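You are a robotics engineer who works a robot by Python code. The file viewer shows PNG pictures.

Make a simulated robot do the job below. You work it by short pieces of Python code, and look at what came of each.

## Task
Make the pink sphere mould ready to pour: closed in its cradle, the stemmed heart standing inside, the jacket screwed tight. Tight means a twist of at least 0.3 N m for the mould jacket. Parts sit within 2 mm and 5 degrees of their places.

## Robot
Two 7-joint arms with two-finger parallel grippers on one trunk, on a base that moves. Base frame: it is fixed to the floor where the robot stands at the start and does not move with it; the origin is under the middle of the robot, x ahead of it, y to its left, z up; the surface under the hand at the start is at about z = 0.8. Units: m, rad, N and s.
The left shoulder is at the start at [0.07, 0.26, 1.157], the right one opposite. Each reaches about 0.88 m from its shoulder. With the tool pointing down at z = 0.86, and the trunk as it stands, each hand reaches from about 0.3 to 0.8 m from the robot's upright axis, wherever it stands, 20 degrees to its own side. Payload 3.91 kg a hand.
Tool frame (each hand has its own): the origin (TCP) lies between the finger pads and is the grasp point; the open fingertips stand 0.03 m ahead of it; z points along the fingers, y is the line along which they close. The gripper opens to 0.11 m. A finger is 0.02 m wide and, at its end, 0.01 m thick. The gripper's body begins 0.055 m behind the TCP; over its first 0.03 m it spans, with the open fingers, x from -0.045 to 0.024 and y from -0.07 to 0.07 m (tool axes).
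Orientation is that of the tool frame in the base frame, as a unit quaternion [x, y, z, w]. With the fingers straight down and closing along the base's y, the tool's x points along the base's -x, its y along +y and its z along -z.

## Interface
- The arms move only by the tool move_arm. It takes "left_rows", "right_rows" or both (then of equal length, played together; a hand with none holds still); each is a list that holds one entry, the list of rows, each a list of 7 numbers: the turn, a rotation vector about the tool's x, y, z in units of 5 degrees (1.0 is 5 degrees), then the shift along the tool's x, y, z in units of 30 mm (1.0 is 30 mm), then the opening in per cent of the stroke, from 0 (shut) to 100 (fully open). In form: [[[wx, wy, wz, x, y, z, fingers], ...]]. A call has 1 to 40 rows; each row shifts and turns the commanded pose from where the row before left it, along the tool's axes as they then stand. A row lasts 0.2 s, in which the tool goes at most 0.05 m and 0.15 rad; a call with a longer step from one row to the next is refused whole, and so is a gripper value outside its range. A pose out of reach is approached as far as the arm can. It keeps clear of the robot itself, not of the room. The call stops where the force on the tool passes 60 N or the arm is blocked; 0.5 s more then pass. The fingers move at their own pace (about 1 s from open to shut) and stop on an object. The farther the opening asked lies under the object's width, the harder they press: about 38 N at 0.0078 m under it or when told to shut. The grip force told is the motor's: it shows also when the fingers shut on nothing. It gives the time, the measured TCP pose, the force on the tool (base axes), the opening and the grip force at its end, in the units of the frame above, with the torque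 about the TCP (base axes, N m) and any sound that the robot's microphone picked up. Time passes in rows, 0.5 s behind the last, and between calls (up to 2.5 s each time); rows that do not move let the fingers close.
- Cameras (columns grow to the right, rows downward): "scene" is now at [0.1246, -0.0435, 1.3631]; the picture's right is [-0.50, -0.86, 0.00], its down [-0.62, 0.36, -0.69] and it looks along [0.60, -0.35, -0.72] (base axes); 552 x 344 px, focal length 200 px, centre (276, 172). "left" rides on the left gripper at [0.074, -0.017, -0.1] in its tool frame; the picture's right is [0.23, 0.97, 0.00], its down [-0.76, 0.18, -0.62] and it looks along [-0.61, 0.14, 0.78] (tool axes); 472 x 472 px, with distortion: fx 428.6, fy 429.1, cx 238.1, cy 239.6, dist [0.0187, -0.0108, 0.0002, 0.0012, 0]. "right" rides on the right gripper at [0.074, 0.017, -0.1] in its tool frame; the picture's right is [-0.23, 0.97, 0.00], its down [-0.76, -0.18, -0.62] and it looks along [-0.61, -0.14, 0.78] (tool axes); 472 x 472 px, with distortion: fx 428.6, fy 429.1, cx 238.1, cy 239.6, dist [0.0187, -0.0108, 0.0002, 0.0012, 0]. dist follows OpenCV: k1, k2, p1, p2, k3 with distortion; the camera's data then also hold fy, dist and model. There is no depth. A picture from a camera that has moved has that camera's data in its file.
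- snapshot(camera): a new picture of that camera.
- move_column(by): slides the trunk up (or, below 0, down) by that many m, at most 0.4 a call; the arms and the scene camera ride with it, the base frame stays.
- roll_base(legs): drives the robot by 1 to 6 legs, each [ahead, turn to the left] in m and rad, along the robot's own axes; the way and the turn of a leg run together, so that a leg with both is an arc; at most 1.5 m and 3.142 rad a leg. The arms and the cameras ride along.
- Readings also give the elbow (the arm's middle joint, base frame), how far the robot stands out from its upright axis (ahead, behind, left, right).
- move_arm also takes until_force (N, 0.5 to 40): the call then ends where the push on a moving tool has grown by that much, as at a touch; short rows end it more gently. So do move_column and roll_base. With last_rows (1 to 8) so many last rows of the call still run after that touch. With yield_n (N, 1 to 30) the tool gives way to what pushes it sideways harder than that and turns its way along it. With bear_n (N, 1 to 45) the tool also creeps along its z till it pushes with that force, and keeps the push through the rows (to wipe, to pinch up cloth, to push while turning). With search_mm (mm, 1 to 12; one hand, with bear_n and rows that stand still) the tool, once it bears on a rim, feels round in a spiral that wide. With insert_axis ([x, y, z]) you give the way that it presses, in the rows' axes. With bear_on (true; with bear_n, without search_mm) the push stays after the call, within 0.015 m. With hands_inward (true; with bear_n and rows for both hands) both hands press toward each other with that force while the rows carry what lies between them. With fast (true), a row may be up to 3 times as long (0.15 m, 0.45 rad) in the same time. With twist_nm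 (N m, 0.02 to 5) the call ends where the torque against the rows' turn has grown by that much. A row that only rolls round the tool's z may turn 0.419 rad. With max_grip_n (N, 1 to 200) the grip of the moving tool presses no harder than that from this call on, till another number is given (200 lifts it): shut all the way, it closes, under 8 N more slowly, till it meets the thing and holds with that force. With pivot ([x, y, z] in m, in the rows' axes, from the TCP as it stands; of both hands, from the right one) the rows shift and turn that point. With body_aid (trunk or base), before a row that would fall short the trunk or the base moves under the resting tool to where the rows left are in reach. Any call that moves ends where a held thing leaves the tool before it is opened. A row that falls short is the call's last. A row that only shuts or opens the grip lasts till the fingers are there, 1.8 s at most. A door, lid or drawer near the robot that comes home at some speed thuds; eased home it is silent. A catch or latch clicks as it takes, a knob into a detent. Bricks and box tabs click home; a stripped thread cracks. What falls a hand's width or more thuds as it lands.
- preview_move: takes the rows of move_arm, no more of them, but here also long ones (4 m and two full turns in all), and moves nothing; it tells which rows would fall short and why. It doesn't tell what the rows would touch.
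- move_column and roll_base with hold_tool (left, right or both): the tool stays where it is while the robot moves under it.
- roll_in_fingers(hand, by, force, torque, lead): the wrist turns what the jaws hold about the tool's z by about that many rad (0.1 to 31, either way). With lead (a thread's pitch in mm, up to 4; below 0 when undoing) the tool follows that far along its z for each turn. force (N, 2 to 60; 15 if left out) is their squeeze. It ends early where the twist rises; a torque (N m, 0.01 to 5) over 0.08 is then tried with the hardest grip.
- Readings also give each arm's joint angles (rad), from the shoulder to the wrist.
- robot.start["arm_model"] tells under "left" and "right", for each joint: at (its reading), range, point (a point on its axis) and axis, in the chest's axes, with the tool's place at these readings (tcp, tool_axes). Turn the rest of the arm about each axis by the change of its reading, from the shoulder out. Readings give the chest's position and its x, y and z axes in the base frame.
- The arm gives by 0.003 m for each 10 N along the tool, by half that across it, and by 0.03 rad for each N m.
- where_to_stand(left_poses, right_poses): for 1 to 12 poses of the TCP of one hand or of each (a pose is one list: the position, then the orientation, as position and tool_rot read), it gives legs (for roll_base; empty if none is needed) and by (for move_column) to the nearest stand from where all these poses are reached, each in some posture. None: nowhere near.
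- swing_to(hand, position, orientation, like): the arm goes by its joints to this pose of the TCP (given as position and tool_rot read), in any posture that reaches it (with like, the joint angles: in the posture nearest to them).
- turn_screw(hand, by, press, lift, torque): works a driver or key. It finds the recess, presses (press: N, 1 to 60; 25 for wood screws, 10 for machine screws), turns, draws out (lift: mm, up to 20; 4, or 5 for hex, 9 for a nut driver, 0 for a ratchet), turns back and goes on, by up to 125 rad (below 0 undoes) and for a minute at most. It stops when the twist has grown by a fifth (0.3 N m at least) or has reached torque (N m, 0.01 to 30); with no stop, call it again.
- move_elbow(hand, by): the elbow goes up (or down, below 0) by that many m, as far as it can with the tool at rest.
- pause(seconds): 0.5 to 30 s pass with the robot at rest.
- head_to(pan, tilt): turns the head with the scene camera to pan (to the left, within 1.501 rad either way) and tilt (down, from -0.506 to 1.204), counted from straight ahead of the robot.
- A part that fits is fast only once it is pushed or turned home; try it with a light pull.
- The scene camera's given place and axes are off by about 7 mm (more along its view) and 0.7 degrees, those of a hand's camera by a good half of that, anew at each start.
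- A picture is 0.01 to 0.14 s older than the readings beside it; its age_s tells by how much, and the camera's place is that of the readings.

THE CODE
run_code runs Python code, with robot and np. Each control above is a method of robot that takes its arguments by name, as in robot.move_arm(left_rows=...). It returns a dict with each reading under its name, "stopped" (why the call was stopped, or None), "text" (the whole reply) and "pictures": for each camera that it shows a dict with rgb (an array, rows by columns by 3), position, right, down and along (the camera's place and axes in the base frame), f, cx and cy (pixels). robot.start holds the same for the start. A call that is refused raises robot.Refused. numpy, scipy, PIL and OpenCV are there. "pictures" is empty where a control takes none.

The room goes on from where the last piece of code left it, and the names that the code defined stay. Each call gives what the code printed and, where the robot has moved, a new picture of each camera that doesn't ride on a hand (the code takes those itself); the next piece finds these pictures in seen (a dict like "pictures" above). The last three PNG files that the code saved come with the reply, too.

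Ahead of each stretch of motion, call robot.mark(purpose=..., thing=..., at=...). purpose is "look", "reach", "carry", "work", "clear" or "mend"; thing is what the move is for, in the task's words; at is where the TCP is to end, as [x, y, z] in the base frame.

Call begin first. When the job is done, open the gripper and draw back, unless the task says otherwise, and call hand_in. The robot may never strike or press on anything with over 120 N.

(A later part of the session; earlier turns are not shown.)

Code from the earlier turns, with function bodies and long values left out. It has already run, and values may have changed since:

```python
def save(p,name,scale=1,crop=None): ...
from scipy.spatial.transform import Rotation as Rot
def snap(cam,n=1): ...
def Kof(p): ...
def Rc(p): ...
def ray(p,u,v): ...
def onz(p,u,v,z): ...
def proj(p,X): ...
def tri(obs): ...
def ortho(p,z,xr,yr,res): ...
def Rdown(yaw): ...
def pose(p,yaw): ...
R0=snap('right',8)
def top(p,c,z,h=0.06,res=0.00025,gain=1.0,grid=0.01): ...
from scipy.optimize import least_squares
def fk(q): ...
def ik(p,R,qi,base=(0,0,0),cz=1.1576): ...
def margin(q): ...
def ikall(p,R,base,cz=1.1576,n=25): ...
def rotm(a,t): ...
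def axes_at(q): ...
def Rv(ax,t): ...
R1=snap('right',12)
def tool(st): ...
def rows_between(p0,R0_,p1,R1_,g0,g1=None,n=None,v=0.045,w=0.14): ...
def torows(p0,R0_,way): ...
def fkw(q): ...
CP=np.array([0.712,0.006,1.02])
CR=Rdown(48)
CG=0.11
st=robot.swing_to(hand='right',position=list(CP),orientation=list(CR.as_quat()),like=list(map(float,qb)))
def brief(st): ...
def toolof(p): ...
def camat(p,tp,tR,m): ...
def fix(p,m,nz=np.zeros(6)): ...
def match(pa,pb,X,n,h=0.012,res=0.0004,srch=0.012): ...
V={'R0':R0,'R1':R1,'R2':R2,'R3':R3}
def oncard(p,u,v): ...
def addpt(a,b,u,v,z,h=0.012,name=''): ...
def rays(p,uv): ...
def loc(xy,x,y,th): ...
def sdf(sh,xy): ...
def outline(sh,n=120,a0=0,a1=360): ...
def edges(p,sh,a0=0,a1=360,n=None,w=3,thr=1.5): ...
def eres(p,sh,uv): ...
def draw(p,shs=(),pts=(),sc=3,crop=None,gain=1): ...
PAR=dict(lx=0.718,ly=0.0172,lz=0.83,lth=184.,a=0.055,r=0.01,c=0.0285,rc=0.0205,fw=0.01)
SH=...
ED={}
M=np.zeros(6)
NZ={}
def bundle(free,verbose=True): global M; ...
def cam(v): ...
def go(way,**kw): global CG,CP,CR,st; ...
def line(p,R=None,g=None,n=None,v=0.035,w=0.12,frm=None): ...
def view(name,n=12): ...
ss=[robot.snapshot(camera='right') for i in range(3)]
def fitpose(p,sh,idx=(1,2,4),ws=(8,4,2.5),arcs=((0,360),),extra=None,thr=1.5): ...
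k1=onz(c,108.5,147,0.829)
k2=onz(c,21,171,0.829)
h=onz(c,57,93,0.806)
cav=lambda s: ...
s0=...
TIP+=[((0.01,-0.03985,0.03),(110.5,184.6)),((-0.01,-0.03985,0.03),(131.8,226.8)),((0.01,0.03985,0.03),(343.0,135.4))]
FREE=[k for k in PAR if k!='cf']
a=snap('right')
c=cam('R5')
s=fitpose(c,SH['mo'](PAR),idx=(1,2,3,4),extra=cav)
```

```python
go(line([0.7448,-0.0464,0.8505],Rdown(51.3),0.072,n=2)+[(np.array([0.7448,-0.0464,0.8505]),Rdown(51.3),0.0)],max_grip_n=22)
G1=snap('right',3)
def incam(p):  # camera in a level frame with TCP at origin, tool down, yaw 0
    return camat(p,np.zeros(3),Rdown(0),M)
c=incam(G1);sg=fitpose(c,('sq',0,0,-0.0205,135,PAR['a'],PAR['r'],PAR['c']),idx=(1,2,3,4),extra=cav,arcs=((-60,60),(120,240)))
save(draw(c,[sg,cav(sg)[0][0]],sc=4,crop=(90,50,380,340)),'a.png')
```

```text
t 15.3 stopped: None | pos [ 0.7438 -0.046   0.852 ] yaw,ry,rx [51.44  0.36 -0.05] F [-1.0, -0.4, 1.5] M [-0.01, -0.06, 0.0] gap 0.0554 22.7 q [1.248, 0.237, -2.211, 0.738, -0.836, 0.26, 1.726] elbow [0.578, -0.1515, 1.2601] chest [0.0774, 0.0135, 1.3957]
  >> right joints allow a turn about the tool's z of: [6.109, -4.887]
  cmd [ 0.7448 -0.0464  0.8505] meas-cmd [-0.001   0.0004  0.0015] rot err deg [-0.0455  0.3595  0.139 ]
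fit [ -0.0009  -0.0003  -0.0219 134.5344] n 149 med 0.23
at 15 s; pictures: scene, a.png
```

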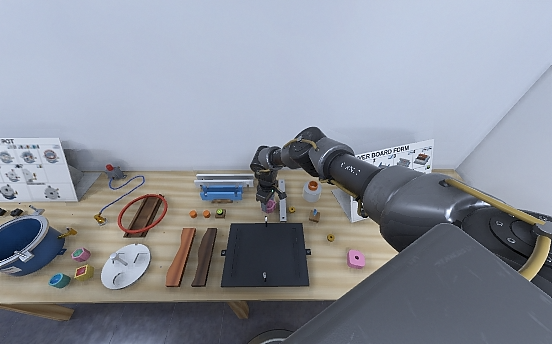

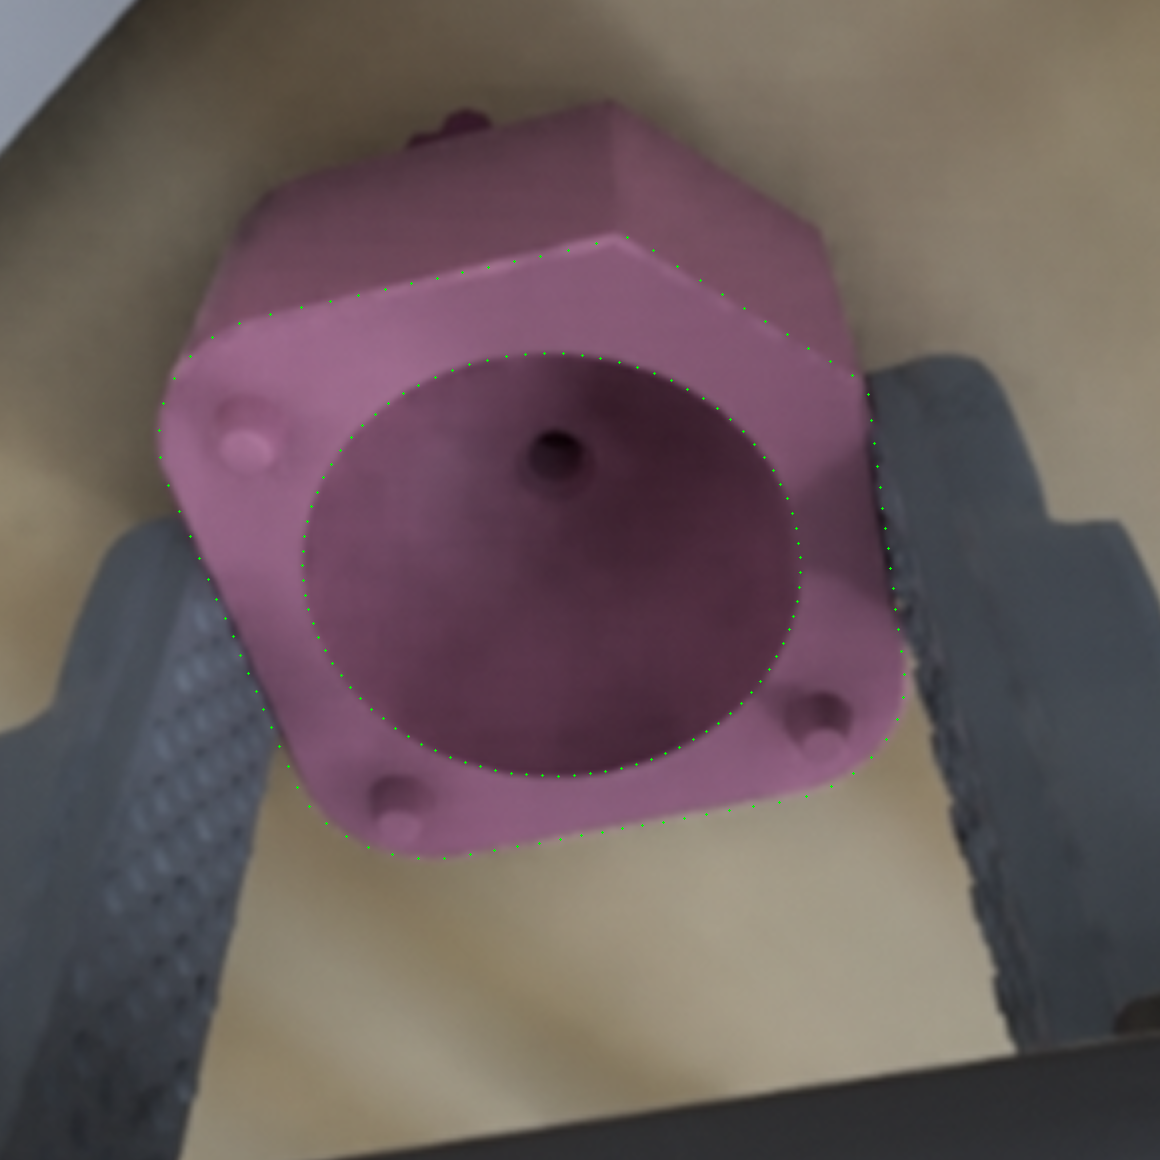

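```python
from scipy.interpolate import BSpline
def curve(ctrl,yaw=None,g=None,v=0.045,w=0.14,r0=0.1,r1=0.95,g0=0.0,g1=1.0,R=None,ease=True):
    P=np.vstack([CP]+[np.array(c,float) for c in ctrl]);k=min(2,len(P)-1)
    t=np.r_[np.zeros(k),np.linspace(0,1,len(P)-k+1),np.ones(k)];X=BSpline(t,P,k)(np.linspace(0,1,600))
    s=np.r_[0,np.cumsum(np.linalg.norm(np.diff(X,axis=0),axis=1))];L=s[-1]
    R1_=R if R is not None else (CR if yaw is None else Rdown(yaw)); rv=(R1_*CR.inv()).as_rotvec(); g=CG if g is None else g
    for n in range(2,41):
        sp=np.minimum(1,np.minimum(np.arange(n)+1,np.arange(n)[::-1]+1)/(2.5 if ease else 1));f=np.cumsum(sp)/sp.sum()
        fr=np.clip((f-r0)/(r1-r0),0,1)
        if np.diff(np.r_[0,f]).max()*L<=v and np.diff(np.r_[0,fr]).max()*np.linalg.norm(rv)<=w: break
    fg=np.clip((f-g0)/(g1-g0),0,1)
    return [(np.array([np.interp(a*L,s,X[:,i]) for i in range(3)]),Rot.from_rotvec(rv*b)*CR,CG+(g-CG)*c) for a,b,c in zip(f,fr,fg)]
for tp in ([0.50,-0.68,0.96],[0.51,-0.67,0.94],[0.51,-0.68,0.94],[0.50,-0.69,0.93]):
    c=camat(G1,np.array(tp),Rdown(80.7),M);uv=proj(c,outline(SH['cr'](PAR))[0]);print(tp,uv.min(0),uv.max(0))
way=curve([[0.7448,-0.0464,1.0],[0.56,-0.33,0.99],[0.55,-0.62,0.98],[0.505,-0.685,0.94]],yaw=80.7)
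print(len(way));print(np.array([w[0] for w in way]))
w2=way+line([0.42,-0.687,0.90],frm=way[-1]);w2+=line([0.42,-0.687,0.86],frm=w2[-1])
print(robot.preview_move(right_rows=[torows(CP,CR,w2)])['text'])
```

```text
[0.5, -0.68, 0.96] [297.6639 -93.0364] [463.8533  90.2302]
[0.51, -0.67, 0.94] [ 318.3562 -136.124 ] [508.3448  77.9087]
[0.51, -0.68, 0.94] [ 324.2573 -104.1958] [508.5978  96.8177]
[0.5, -0.69, 0.93] [311.8907 -60.6076] [494.9964 130.0963]
20
[[ 0.7445 -0.0469  0.8676]
 [ 0.7415 -0.0515  0.9014]
 [ 0.732  -0.066   0.9404]
 [ 0.7153 -0.0916  0.9701]
 [ 0.694  -0.1244  0.9873]
 [ 0.671  -0.1597  0.9943]
 [ 0.6476 -0.1956  0.9947]
 [ 0.6257 -0.2325  0.9934]
 [ 0.6062 -0.2706  0.9921]
 [ 0.5894 -0.31    0.9907]
 [ 0.5756 -0.3505  0.9893]
 [ 0.5651 -0.392   0.9879]
 [ 0.5581 -0.4343  0.9864]
 [ 0.5549 -0.477   0.9849]
 [ 0.5523 -0.5197  0.9825]
 [ 0.5473 -0.562   0.9779]
 [ 0.5392 -0.6034  0.9705]
 [ 0.5268 -0.6429  0.9595]
 [ 0.5132 -0.6719  0.9473]
 [ 0.505  -0.685   0.94  ]]
every row is in reach
at 15 s; pictures: scene
```

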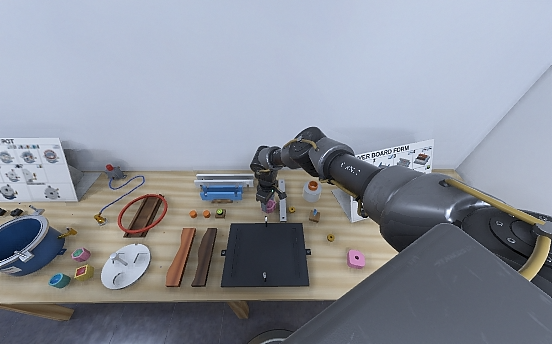

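```python
way=curve([[0.7448,-0.0464,1.01],[0.54,-0.31,0.99],[0.44,-0.66,0.99],[0.428,-0.685,0.965]],yaw=81)
robot.mark(purpose='carry',thing='lower half of the pink sphere mould',at=[0.42,-0.687,0.86])
go(way)
view('R6',6)
c=incam(V['R6']);sg=fitpose(c,sg,idx=(1,2,3,4),extra=cav,arcs=((-60,60),(120,240)))
save(draw(cam('R6'),[SH[k](PAR) for k in ('co','cr')],sc=3,gain=2),'a.png')
```

```text
t 20.0 stopped: None | pos [ 0.4275 -0.6855  0.9683] yaw,ry,rx [81.08  0.   -0.  ] F [0.1, 0.0, -1.0] M [-0.02, -0.01, -0.02] gap 0.0554 22.7 q [1.408, 1.861, -2.244, 1.328, -0.763, 0.222, 0.047] elbow [0.2731, -0.5868, 1.3918] chest [0.0769, 0.0131, 1.3955]
  >> right joints allow a turn about the tool's z of: [3.316, -3.316]
  cmd [ 0.428 -0.685  0.965] meas-cmd [-0.0005 -0.0005  0.0033] rot err deg [0.     0.     0.0783]
  view tool [ 0.4276 -0.684   0.9683] [81.1571 -0.1521 -0.1521]
fit [ -0.0008  -0.0003  -0.0221 136.7982] n 147 med 0.2
at 20 s; pictures: scene, a.png
```

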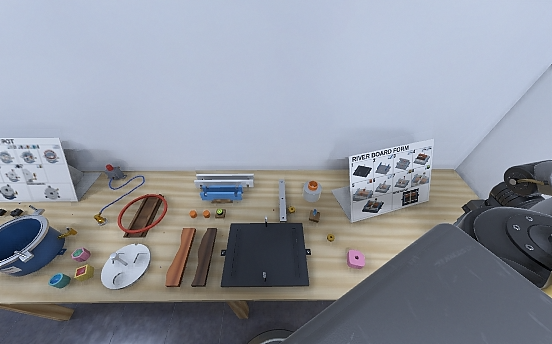

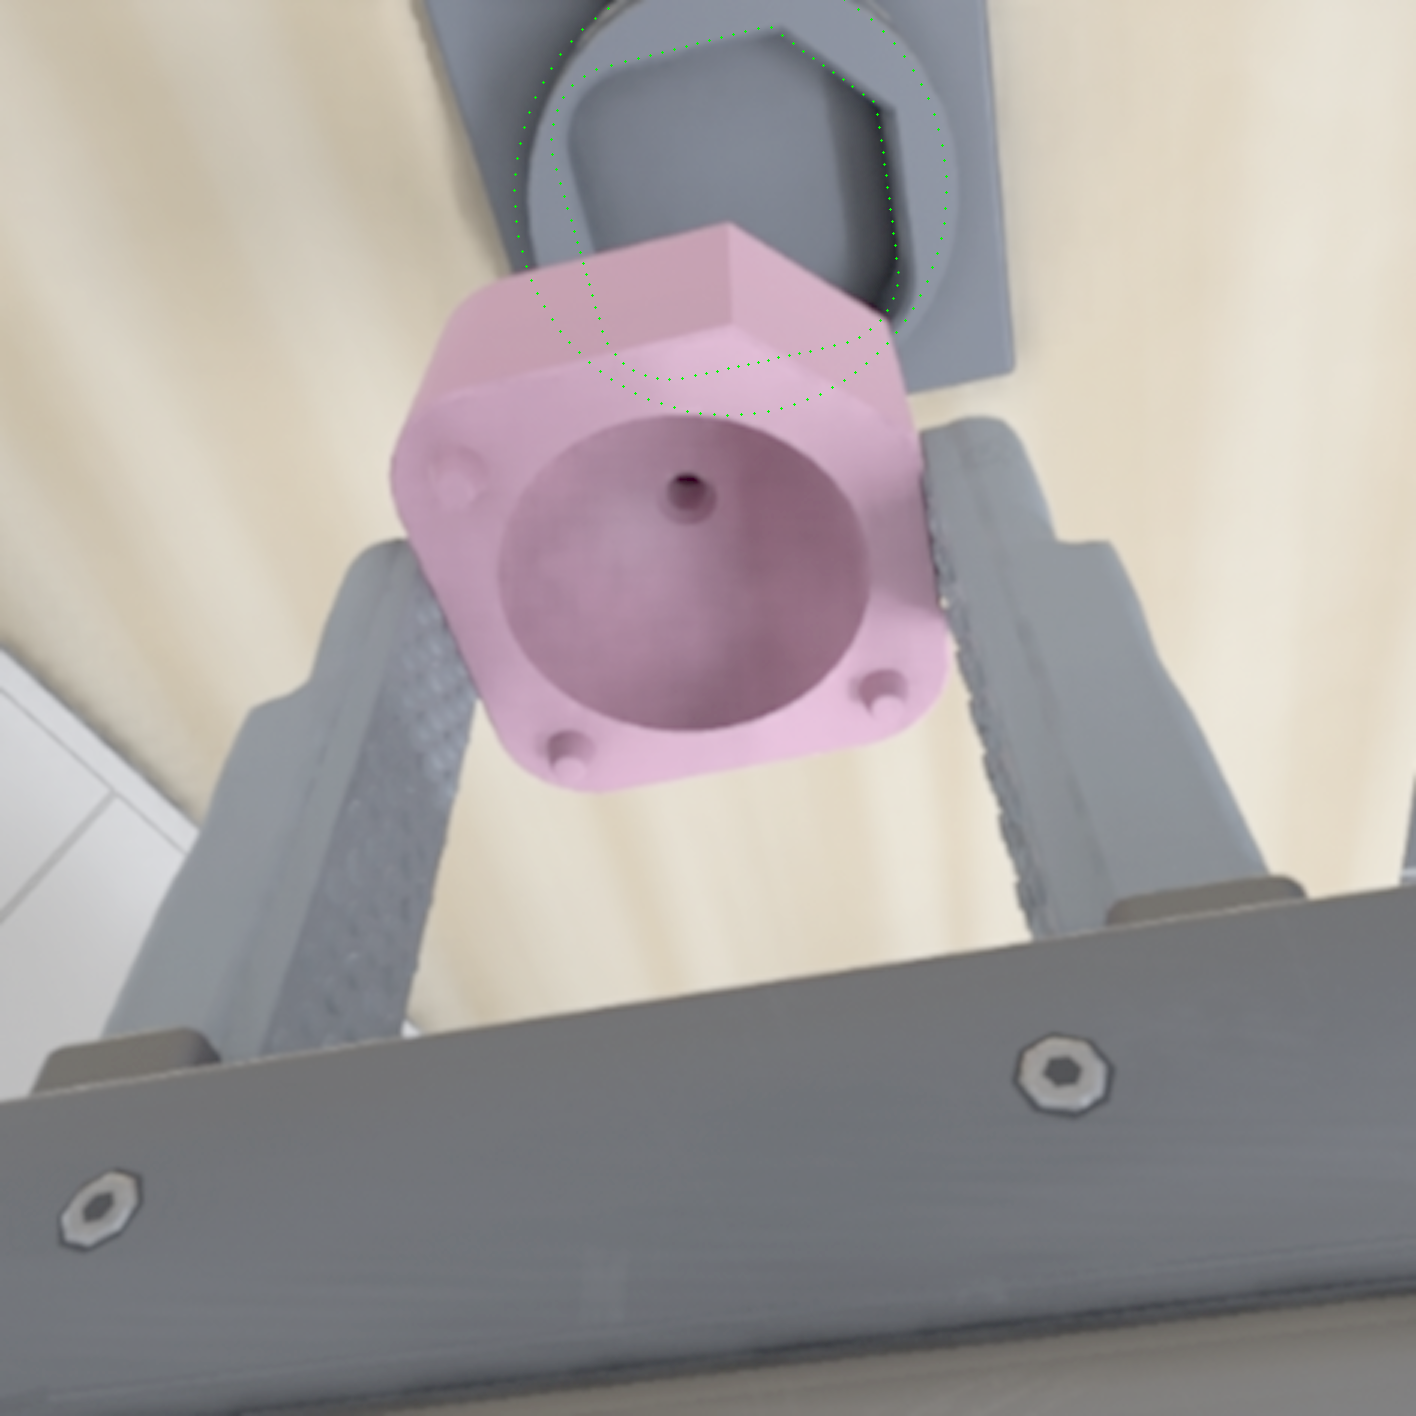

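```python
c=cam('R6')
ring=lambda s:[(('ci',s[1],s[2],s[3],PAR['cr']),(130,365))]
s=fitpose(c,('sq',0.418,-0.6845,PAR['cz'],216,*SH['co'](PAR)[5:]),idx=(1,2,4),arcs=((130,360),),extra=ring,ws=(4,3,2),thr=0.7)
ED['R6','co']=edges(c,s,130,360,w=2,thr=0.7);ED['R6','cr']=edges(c,ring(s)[0][0],130,365,w=2,thr=0.7)
s5=fitpose(cam('R5'),SH['mo'](PAR),idx=(1,2,3,4),extra=cav)
ED['R5','mo']=edges(cam('R5'),s5);ED['R5','mc']=edges(cam('R5'),cav(s5)[0][0])
bundle(list(PAR));print(NZ)
save(draw(cam('R6'),[SH[k](PAR) for k in ('co','cr')],np.vstack([ED['R6',k] for k in ('co','cr')]),sc=6,gain=2,crop=(150,0,350,140)),'a.png')
save(np.hstack([draw(incam(p),[sg,sg[:3]+[sg[3]-0.030]+sg[4:]],sc=4,crop=(110,50,340,290),gain=1.3) for p in (G1,V['R6'])]),'b.png')
```

```text
fit [  0.4184  -0.6842 213.5534] n 90 med 0.29
fit [  0.744   -0.0465   0.8299 186.2845] n 180 med 0.23
M [ 0.0019  0.0024  0.0008 -0.0067 -0.0026 -0.004 ] sd [0.0003 0.0002 0.0003 0.0013 0.0016 0.0012]
{'lx': (0.7138, 0.0007), 'ly': (0.0197, 0.0006), 'lz': (0.8294, 0.0008), 'lth': (184.951, 0.3109), 'a': (0.0555, 0.0002), 'r': (0.0124, 0.0002), 'c': (0.0283, 0.0001), 'rc': (0.0207, 0.0001), 'fw': (0.0097, 0.0001), 'mx': (0.7447, 0.0005), 'my': (-0.0457, 0.0004), 'mth': (187.1432, 0.2143), 'cx': (0.4186, 0.0006), 'cy': (-0.685, 0.0005), 'cz': (0.8281, 0.001), 'cth': (214.8869, 0.3458), 'cl': (0.0007, 0.0001), 'cr': (0.0388, 0.0001), 'cf': (0.8097, 0.0012), 'tz': (0.7983, 0.001)}
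{'prior': 0.78, 'nz': 0.55, 'tip': 0.73, 'pt': 0.14, ('R3', 'lo'): 0.44, ('R3', 'lc'): 0.25, ('R2', 'lo'): 0.42, ('R2', 'lc'): 0.24, ('R4', 'mo'): 0.84, ('R4', 'mc'): 0.36, ('R4', 'mb'): 1.32, ('R1', 'co'): 0.38, ('R1', 'cr'): 0.55, ('R0', 'co'): 0.7, ('R0', 'cr'): 0.67, ('R1', 'cf'): 0.82, ('R0', 'cf'): 0.2, ('R6', 'co'): 0.92, ('R6', 'cr'): 0.46, ('R5', 'mo'): 0.9, ('R5', 'mc'): 0.44}
{'R0': array([-0.0005,  0.    , -0.0002,  0.0001,  0.0006, -0.0015]), 'R1': array([ 0.0002,  0.0002, -0.0001,  0.0011, -0.0007,  0.0004]), 'R2': array([-0.0002,  0.0003, -0.0002,  0.0007,  0.0006,  0.    ]), 'R3': array([-0.    , -0.    ,  0.0006, -0.0001, -0.0003,  0.0004]), 'R4': array([-0.0004, -0.0009, -0.0005,  0.0005,  0.0002, -0.0006]), 'R5': array([ 0.0005,  0.0008, -0.    , -0.0002, -0.0008,  0.0001]), 'R6': array([ 0.0004, -0.0003,  0.0004, -0.0004, -0.0004,  0.0004])}
at 20 s; pictures: a.png, b.png
```

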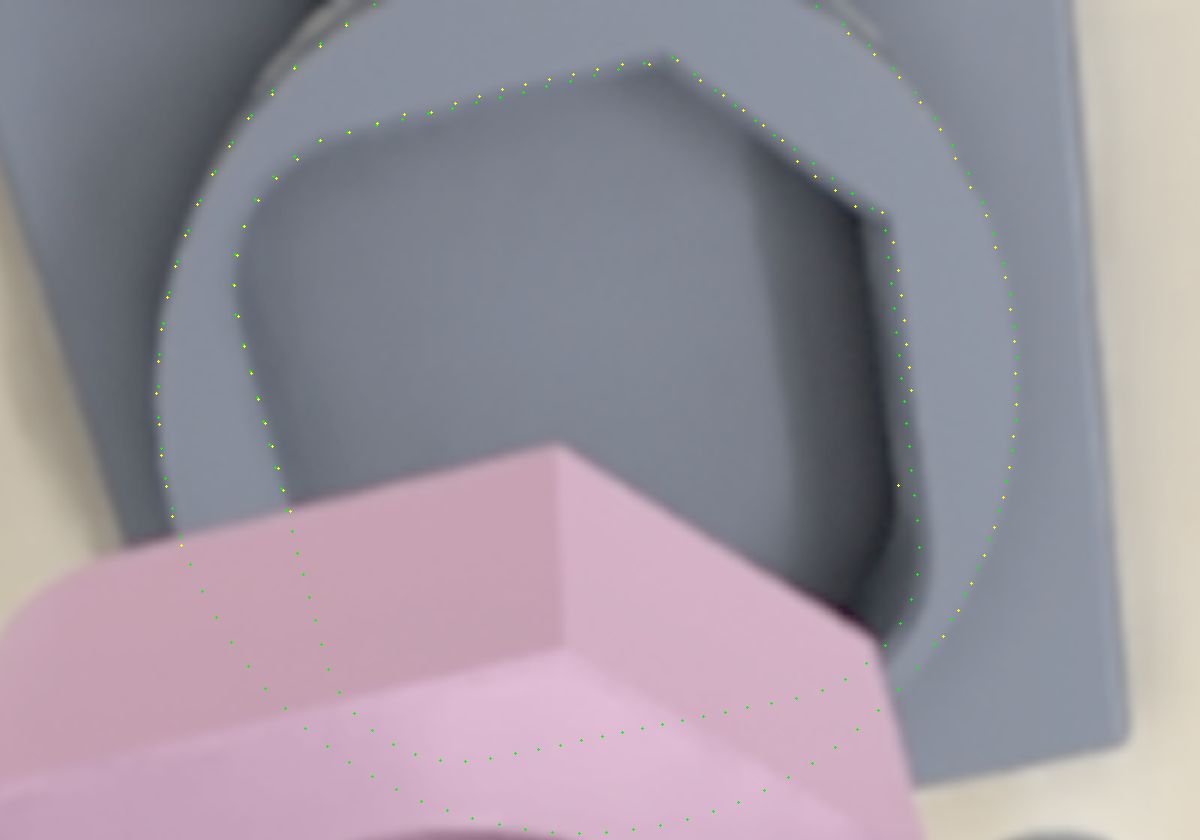

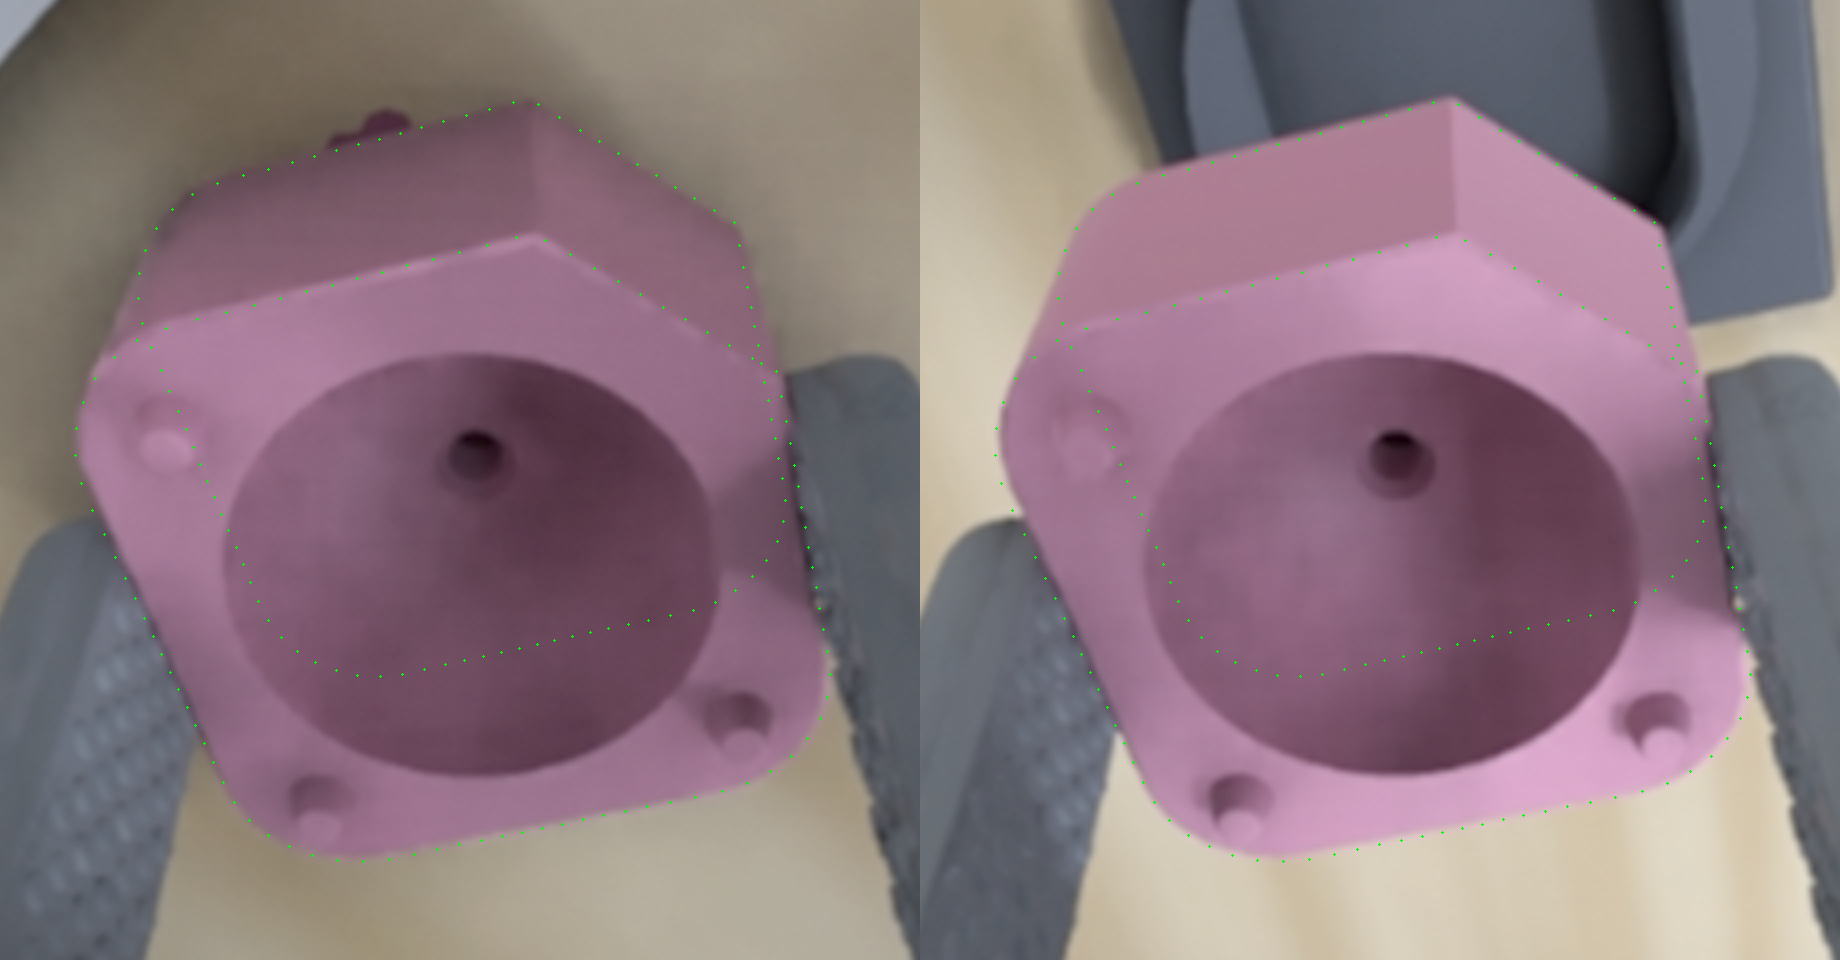

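```python
def ang(a,b): return np.degrees(np.arctan2(b[1]-a[1],b[0]-a[0]))
c=incam(G1);ks=[onz(c,110+u/4-0.4,50+v/4-0.4,-0.0185) for u,v in [(170,450),(316,822),(744,740)]];print(ks,ang(ks[0],ks[1]),ang(ks[1],ks[2]))
c=cam('R6');print('plate',ang(onz(c,150+1075/6,0,0.806),onz(c,150+1130/6,720/6,0.806)),ang(onz(c,424/3,0,0.806),onz(c,510/3,265/3,0.806)))
c=cam('R1');print('screws',ang(onz(c,10+142/9,360/9,0.805),onz(c,10+965/9,303/9,0.805)))
sg=fitpose(incam(G1),('sq',0,0,-0.0215,135,PAR['a'],PAR['r'],PAR['c']),idx=(1,2,3),extra=cav,arcs=((-60,60),(120,240)))
CP=np.array([0.4278,-0.685,0.968])
tgt=np.array([PAR['cx'],PAR['cy'],0])-Rot.from_euler('z',80.3,degrees=True).apply([sg[1],sg[2],0]);tgt[2]=0.885
go(curve([[tgt[0],tgt[1],0.93],tgt],yaw=80.3,v=0.035))
view('R7',6)
c=cam('R7')
s=fitpose(c,SH['cr'](PAR),idx=(1,2),arcs=((180,345),),ws=(5,3,2),thr=0.7)
tp,tR=toolof(V['R7']);print('ring - held',np.array(s[1:3])-(tp+Rot.from_euler('z',80.3,degrees=True).apply([sg[1],sg[2],0]))[:2])
save(draw(c,[s,('sq',s[1],s[2],*SH['co'](PAR)[3:])],sc=4,gain=2,crop=(90,10,380,290)),'a.png')
```

```text
[array([-0.02  , -0.0193, -0.0185]), array([ 0.0185, -0.0194, -0.0185]), array([ 0.018 ,  0.0196, -0.0185])] -0.18729207235127515 90.7072582926948
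plate 80.78906500739242 81.08031250141347
screws 80.7548648114866
fit [-0.0008 -0.0003 -0.0221] n 149 med 0.22
t 21.6 stopped: None | pos [ 0.4192 -0.6826  0.8839] yaw,ry,rx [80.51 -0.16 -0.01] F [0.2, 0.2, -0.6] M [-0.04, -0.02, -0.01] gap 0.0554 22.2 q [0.969, 1.513, -2.58, 1.192, 0.044, 0.346, 0.574] elbow [0.3765, -0.5558, 1.3546] chest [0.0774, 0.0121, 1.3991]
  >> right joints allow a turn about the tool's z of: [2.443, -3.491]
  cmd [ 0.4185 -0.6842  0.885 ] meas-cmd [ 0.0007  0.0016 -0.0011] rot err deg [-0.0137 -0.1615  0.2064]
  view tool [ 0.418  -0.6822  0.8841] [80.5274 -0.1191 -0.0098]
fit [ 0.416  -0.6856] n 39 med 0.17
ring - held [-0.0022 -0.0026]
at 22 s; pictures: scene, a.png
```

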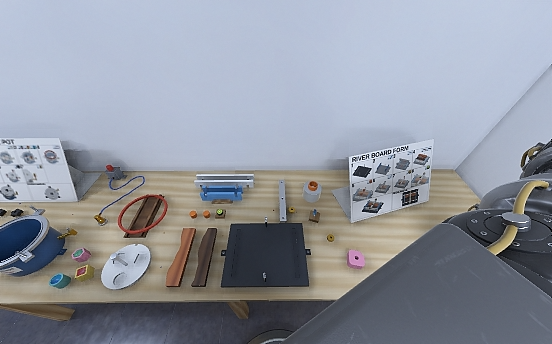

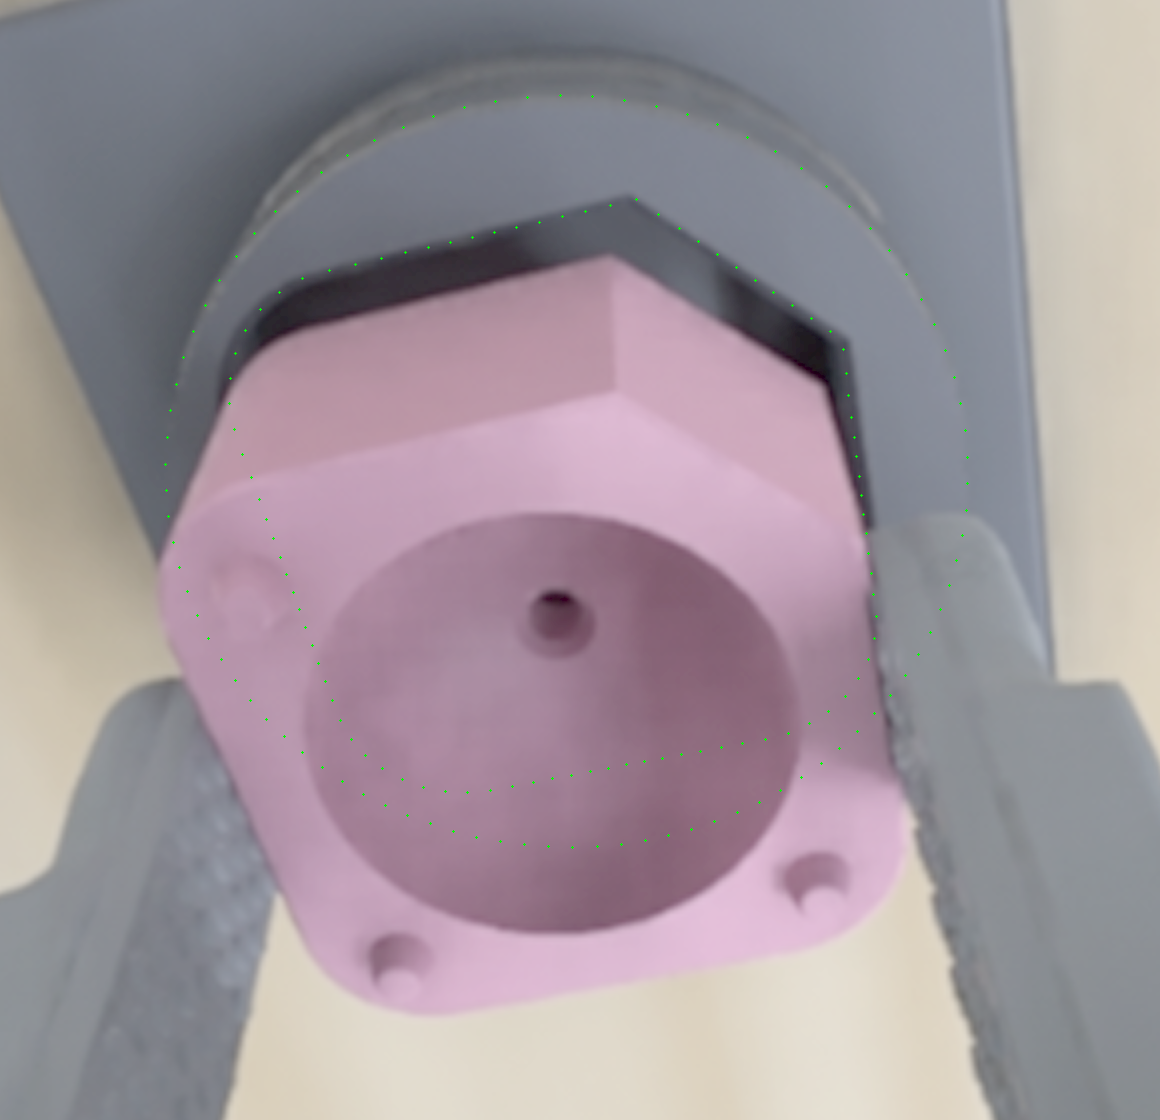

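```python
c=cam('R7')
ED['R7','cr']=edges(c,s,180,345,w=2,thr=0.7);ED['R7','co']=edges(c,('sq',s[1],s[2],*SH['co'](PAR)[3:]),185,320,w=2.5,thr=0.7)
bundle(list(PAR));print(NZ['R6'],NZ['R7'])
c=incam(V['R7'])
s=fitpose(c,('ci',-0.0035,0.0015,-0.056,PAR['cr']),idx=(1,2,3),arcs=((95,270),),ws=(5,3,2),thr=0.7)
s2=fitpose(c,('ci',-0.0035,0.0015,PAR['cz']-toolof(V['R7'])[0][2]-NZ['R7'][2],PAR['cr']),idx=(1,2),arcs=((95,270),),ws=(5,3,2),thr=0.7)
sg=fitpose(c,('sq',0,0,-0.0215,135,PAR['a'],PAR['r'],PAR['c']),idx=(1,2,3),extra=cav,arcs=((-60,60),))
sb=fitpose(c,('sq',sg[1],sg[2],sg[3]-0.0305,135,PAR['a'],PAR['r'],PAR['c']),idx=(1,2,3),arcs=((112,240),))
```

```text
M [ 0.0016  0.0025  0.0007 -0.0069 -0.0008 -0.003 ] sd [0.0003 0.0002 0.0003 0.0012 0.0014 0.0012]
{'lx': (0.7135, 0.0007), 'ly': (0.0195, 0.0006), 'lz': (0.8294, 0.0008), 'lth': (184.8979, 0.3104), 'a': (0.0554, 0.0002), 'r': (0.0125, 0.0002), 'c': (0.0283, 0.0001), 'rc': (0.0207, 0.0001), 'fw': (0.0096, 0.0001), 'mx': (0.7446, 0.0005), 'my': (-0.0457, 0.0004), 'mth': (187.0927, 0.2143), 'cx': (0.4175, 0.0004), 'cy': (-0.6853, 0.0004), 'cz': (0.8278, 0.0007), 'cth': (215.1169, 0.2647), 'cl': (0.0009, 0.0001), 'cr': (0.0388, 0.0001), 'cf': (0.8089, 0.001), 'tz': (0.7983, 0.001)}
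{'prior': 0.74, 'nz': 0.67, 'tip': 0.81, 'pt': 0.14, ('R3', 'lo'): 0.44, ('R3', 'lc'): 0.26, ('R2', 'lo'): 0.42, ('R2', 'lc'): 0.24, ('R4', 'mo'): 0.85, ('R4', 'mc'): 0.38, ('R4', 'mb'): 1.32, ('R1', 'co'): 0.43, ('R1', 'cr'): 0.56, ('R0', 'co'): 0.7, ('R0', 'cr'): 0.65, ('R1', 'cf'): 0.84, ('R0', 'cf'): 0.24, ('R6', 'co'): 0.93, ('R6', 'cr'): 0.46, ('R5', 'mo'): 0.89, ('R5', 'mc'): 0.46, ('R7', 'cr'): 0.55, ('R7', 'co'): 0.86}
[-0.0006 -0.0004  0.0001 -0.0006  0.0004  0.0005] [ 0.0014  0.0003  0.0002  0.0001 -0.0006 -0.0002]
fit [-0.0038  0.0016 -0.0557] n 39 med 0.14
fit [-0.0036  0.0015] n 39 med 0.18
fit [-0.0007 -0.0003 -0.0225] n 119 med 0.21
fit [-0.0014 -0.0003 -0.0519] n 31 med 0.19
at 22 s; pictures: none, as the robot has not moved
```

```python
p1=CP+[-0.0023,-0.0022,-0.001]
robot.mark(purpose='carry',thing='lower half of the pink sphere mould',at=[float(p1[0]),float(p1[1]),0.861])
way=line(p1,Rdown(80.5),n=1);way+=line(p1+[0,0,-0.002],n=1,frm=way[-1]);way+=line(p1+[0,0,-0.018],n=4,frm=way[-1]);way+=line(p1+[0,0,-0.027],n=6,frm=way[-1])
go(way,until_force=7)
view('R8',4)
c=incam(V['R8'])
s=fitpose(c,('ci',-0.001,0,PAR['cz']-tool(st)[0][2],PAR['cr']),idx=(1,2,3),arcs=((110,255),),ws=(5,3,2),thr=0.7)
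sg2=fitpose(c,sg,idx=(1,2,3),extra=cav,arcs=((-60,60),))
save(draw(c,[s],sc=4,gain=2,crop=(90,10,380,290)),'a.png')
```

```text
t 22.8 stopped: stopped in row 3 (right hand): the force on the tool changed by as much as was asked; the commanded pose now lies on the row's line, as far along as the tool got | pos [ 0.4174 -0.6862  0.8825] yaw,ry,rx [80.51 -0.01  0.16] F [0.7, 0.2, -0.9] M [0.0, 0.01, -0.01] gap 0.0554 21.6 q [0.929, 1.501, -2.576, 1.176, 0.082, 0.351, 0.599] elbow [0.3755, -0.5545, 1.35] chest [0.0776, 0.0116, 1.3991]
  >> right joints allow a turn about the tool's z of: [2.443, -3.491]
  >> stopped in row 3 (right hand): the force on the tool changed by as much as was asked; the commanded pose now lies on the row's line, as far along as the tool got
  cmd [ 0.4162 -0.6864  0.857 ] meas-cmd [0.0012 0.0002 0.0255] rot err deg [ 0.1615 -0.0134  0.0064]
  view tool [ 0.4174 -0.6846  0.8812] [80.6403  0.0249  0.0282]
fit [-0.0007 -0.0005 -0.0533] n 35 med 0.15
fit [-0.0007 -0.0003 -0.0225] n 119 med 0.19
at 23 s; pictures: scene, a.png
```

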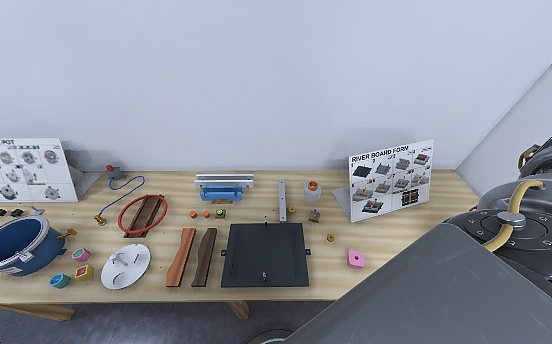

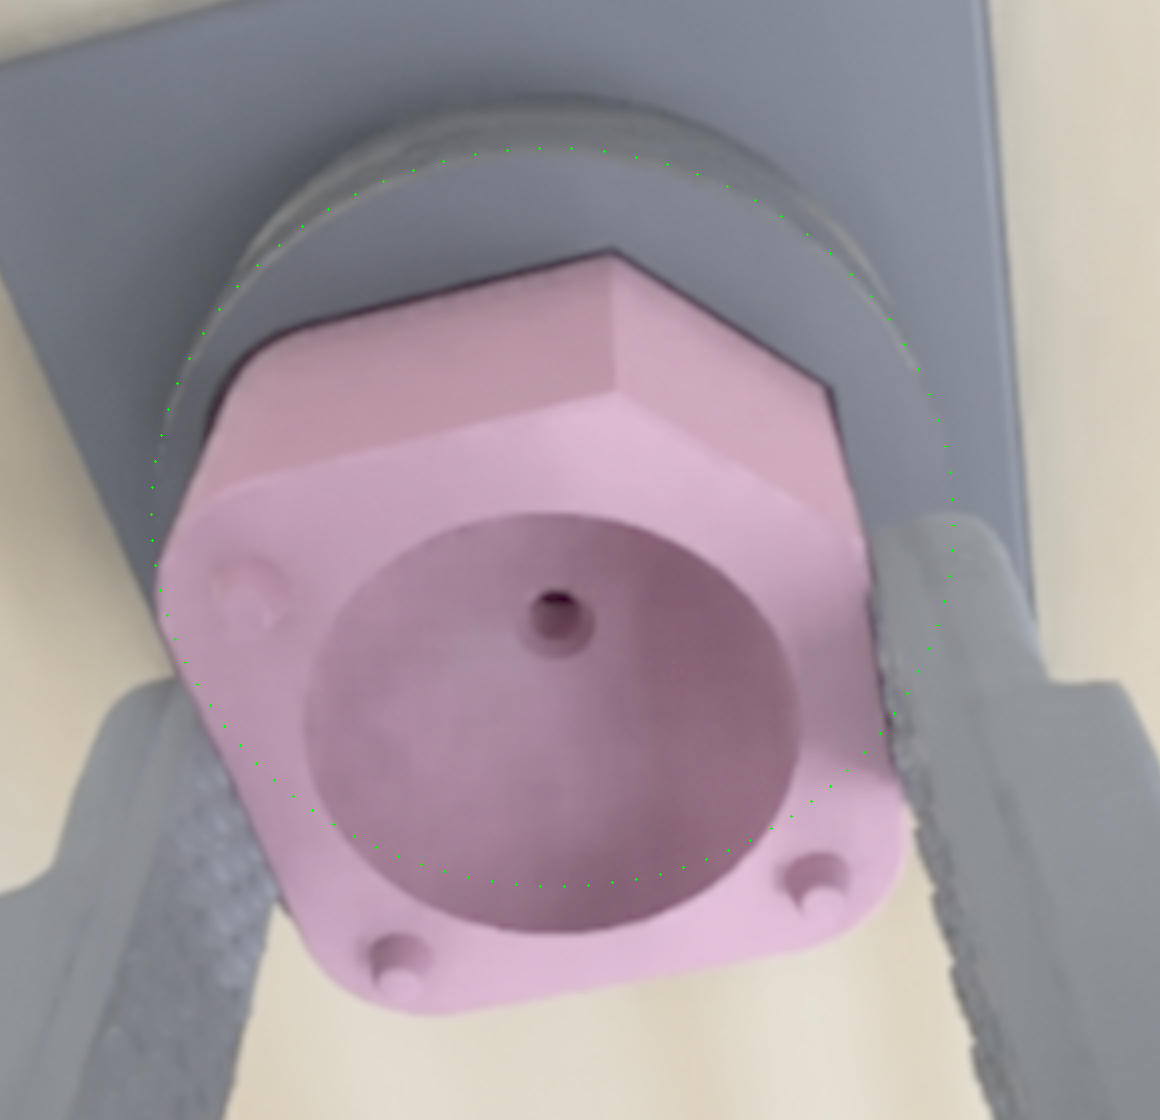

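```python
c7=incam(V['R7']);c8=incam(V['R8'])
r7=fitpose(c7,('ci',-0.0037,0.0015,-0.0557,PAR['cr']),idx=(1,2,3),arcs=((95,270),),ws=(3,2),thr=0.7)
r8=fitpose(c8,('ci',-0.0007,-0.0005,-0.0533,PAR['cr']),idx=(1,2,3),arcs=((95,262),),ws=(3,2),thr=0.7)
def prof(c,sh,a0,a1,w=2.5):
    E=edges(c,sh,a0,a1,w=w,thr=0.7);r=rays(c,E);X=c['position']+r*((sh[3]-c['position'][2])/r[:,2])[:,None];d=X[:,:2]-sh[1:3]
    return np.degrees(np.arctan2(d[:,1],d[:,0]))%360,sdf(('sq',0,0,0,135,0.055,0.012,0.028),d)*1000
a,d=prof(c7,('sq',r7[1],r7[2],r7[3],135,0.0572,0.013,0.0292),95,240)
b,e=prof(c7,('sq',-0.0007,-0.0003,-0.0522,135,0.0554,0.012,0.0283),112,240)
f,g=prof(incam(G1),('sq',-0.0007,-0.0003,-0.0224,135,0.0554,0.012,0.0283),0,360)
print('pocket',[(int(x),round(float(y),2)) for x,y in zip(a,d)]);print('bottom',[(int(x),round(float(y),2)) for x,y in zip(b,e)]);print('top',[(int(x),round(float(y),2)) for x,y in zip(f,g)])
save(draw(c8,sc=9,gain=2,crop=(130,55,315,150)),'a.png')
```

```text
fit [-0.0038  0.0016 -0.0557] n 39 med 0.14
fit [-0.0007 -0.0006 -0.0535] n 40 med 0.14
pocket [(94, 1.8), (98, 1.81), (102, 1.84), (106, 1.85), (110, 1.82), (115, 1.28), (119, 1.25), (123, 1.26), (127, 1.26), (131, 1.24), (135, 1.24), (139, 1.25), (143, 1.25), (147, 1.25), (151, 1.23), (155, 1.24), (159, 1.41), (163, 1.41), (167, 1.42), (171, 1.4), (175, 1.35), (179, 1.37), (183, 1.35), (187, 1.26), (191, 1.35), (195, 1.32), (199, 1.31), (203, 1.32), (207, 1.26), (211, 1.34), (215, 1.39), (219, 1.47), (223, 1.67), (228, 1.73), (236, 1.19)]
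bottom [(111, 0.63), (116, 0.82), (120, 0.79), (124, 0.75), (128, 0.72), (132, 0.73), (136, 0.64), (139, 0.59), (143, 0.59), (147, 0.55), (151, 0.52), (155, 0.48), (160, 0.92), (164, 0.93), (168, 0.89), (172, 0.9), (176, 0.93), (179, 0.87), (183, 0.85), (187, 0.88), (191, 0.84), (195, 0.79), (199, 0.82), (203, 0.78), (207, 0.77), (211, 0.73), (215, 0.71), (219, 0.65), (224, 0.62), (228, 0.6), (232, 1.08)]
top [(0, 0.03), (4, -0.04), (8, -0.08), (12, -0.08), (16, 0.01), (20, -0.0), (24, -0.19), (28, -0.18), (32, -0.17), (36, 0.0), (40, 0.01), (44, 0.23), (48, 0.17), (52, 0.09), (68, 0.43), (72, 0.99), (76, 0.32), (80, 0.56), (83, -0.33), (87, 0.49), (91, 0.26), (95, 0.27), (100, -0.36), (104, -0.38), (107, 0.34), (112, 0.2), (116, 0.44), (119, 0.29), (123, 0.29), (127, 0.28), (131, 0.3), (135, 0.25), (140, 0.27), (144, 0.21), (148, 0.21), (152, 0.18), (156, 0.16), (160, 0.61), (164, 0.61), (168, 0.53), (172, 0.54), (176, 0.52), (179, 0.52), (183, 0.48), (187, 0.46), (191, 0.44), (195, 0.47), (199, 0.36), (203, 0.37), (207, 0.34), (211, 0.32), (215, 0.35), (219, 0.5), (223, 0.7), (228, 0.4), (232, 0.39), (236, 0.34), (239, 0.06), (243, 0.06), (247, 0.03), (251, 0.04), (255, -0.21), (259, -0.25), (263, -0.36), (267, -0.37), (272, 0.28), (275, -0.33), (279, -0.5), (284, -0.53), (288, -0.49), (292, -0.49), (296, -0.51), (300, 0.06), (304, -0.05), (307, 0.12), (311, 0.13), (315, 0.2), (319, 0.13), (323, 0.02), (327, 0.16), (331, 0.05), (335, 0.2), (339, 0.15), (343, 0.02), (347, -0.06), (351, -0.07), (356, 0.01)]
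at 23 s; pictures: a.png
```

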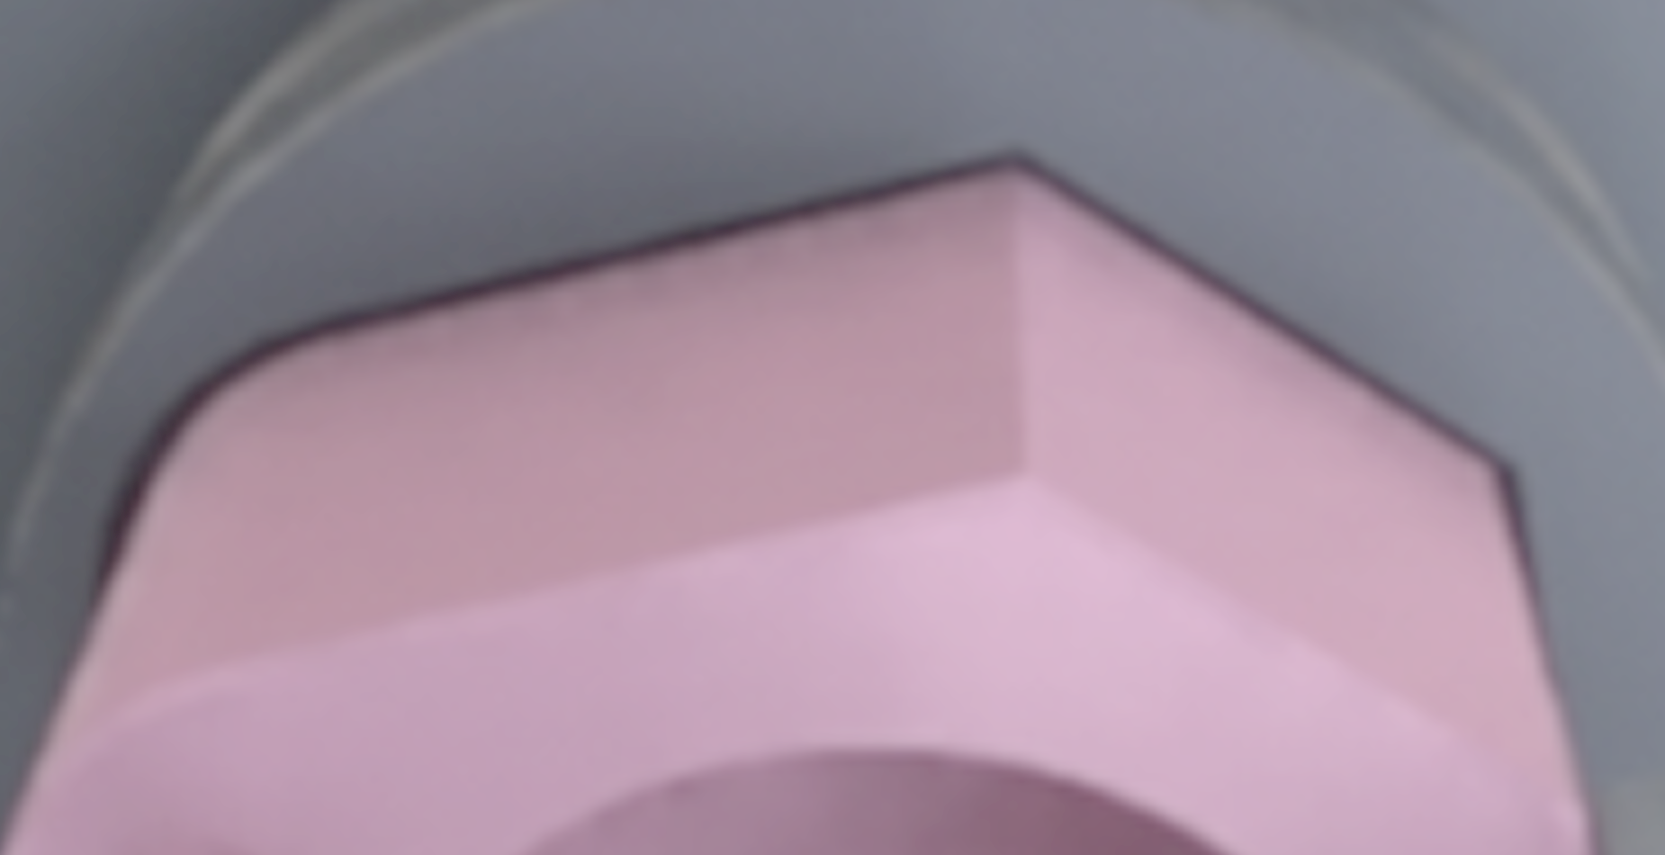

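```python
CP=np.array([0.4172,-0.6855,0.8818])
p1=CP+[0.0002,0.0003,-0.001]
way=line(p1,n=1);way+=line(p1+[0,0,-0.003],n=2,frm=way[-1]);way+=line(p1+[0,0,-0.015],n=4,frm=way[-1]);way+=line(p1+[0,0,-0.024],n=6,frm=way[-1])
go(way,until_force=9)
view('R8',4)
c=incam(V['R8'])
s=fitpose(c,('ci',-0.001,0,PAR['cz']-tool(st)[0][2],PAR['cr']),idx=(1,2,3),arcs=((110,255),),ws=(5,3,2),thr=0.7)
sg2=fitpose(c,sg,idx=(1,2,3),extra=cav,arcs=((-60,60),))
save(draw(c,[s],sc=4,gain=2,crop=(90,10,380,290)),'a.png')
```

```text
t 25.2 stopped: stopped in row 10 (right hand): the force on the tool changed by as much as was asked; the commanded pose now lies on the row's line, as far along as the tool got | pos [ 0.4185 -0.6861  0.8641] yaw,ry,rx [80.43 -0.17  0.15] F [1.1, 1.8, 0.8] M [0.05, -0.01, -0.07] gap 0.0554 22.4 q [0.585, 1.454, -2.26, 1.108, 0.112, 0.363, 0.627] elbow [0.3783, -0.55, 1.3295] chest [0.0778, 0.0144, 1.3986]
  >> right joints allow a turn about the tool's z of: [2.443, -3.665]
  >> stopped in row 10 (right hand): the force on the tool changed by as much as was asked; the commanded pose now lies on the row's line, as far along as the tool got
  cmd [ 0.4174 -0.6852  0.8568] meas-cmd [ 0.0011 -0.0009  0.0073] rot err deg [ 0.148  -0.1748 -0.0676]
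  view tool [ 0.4169 -0.6844  0.8639] [80.4029 -0.1145  0.1257]
fit [-0.0007 -0.0004 -0.0376] n 31 med 0.18
fit [-0.0006 -0.0003 -0.0225] n 120 med 0.19
at 25 s; pictures: scene, a.png
```

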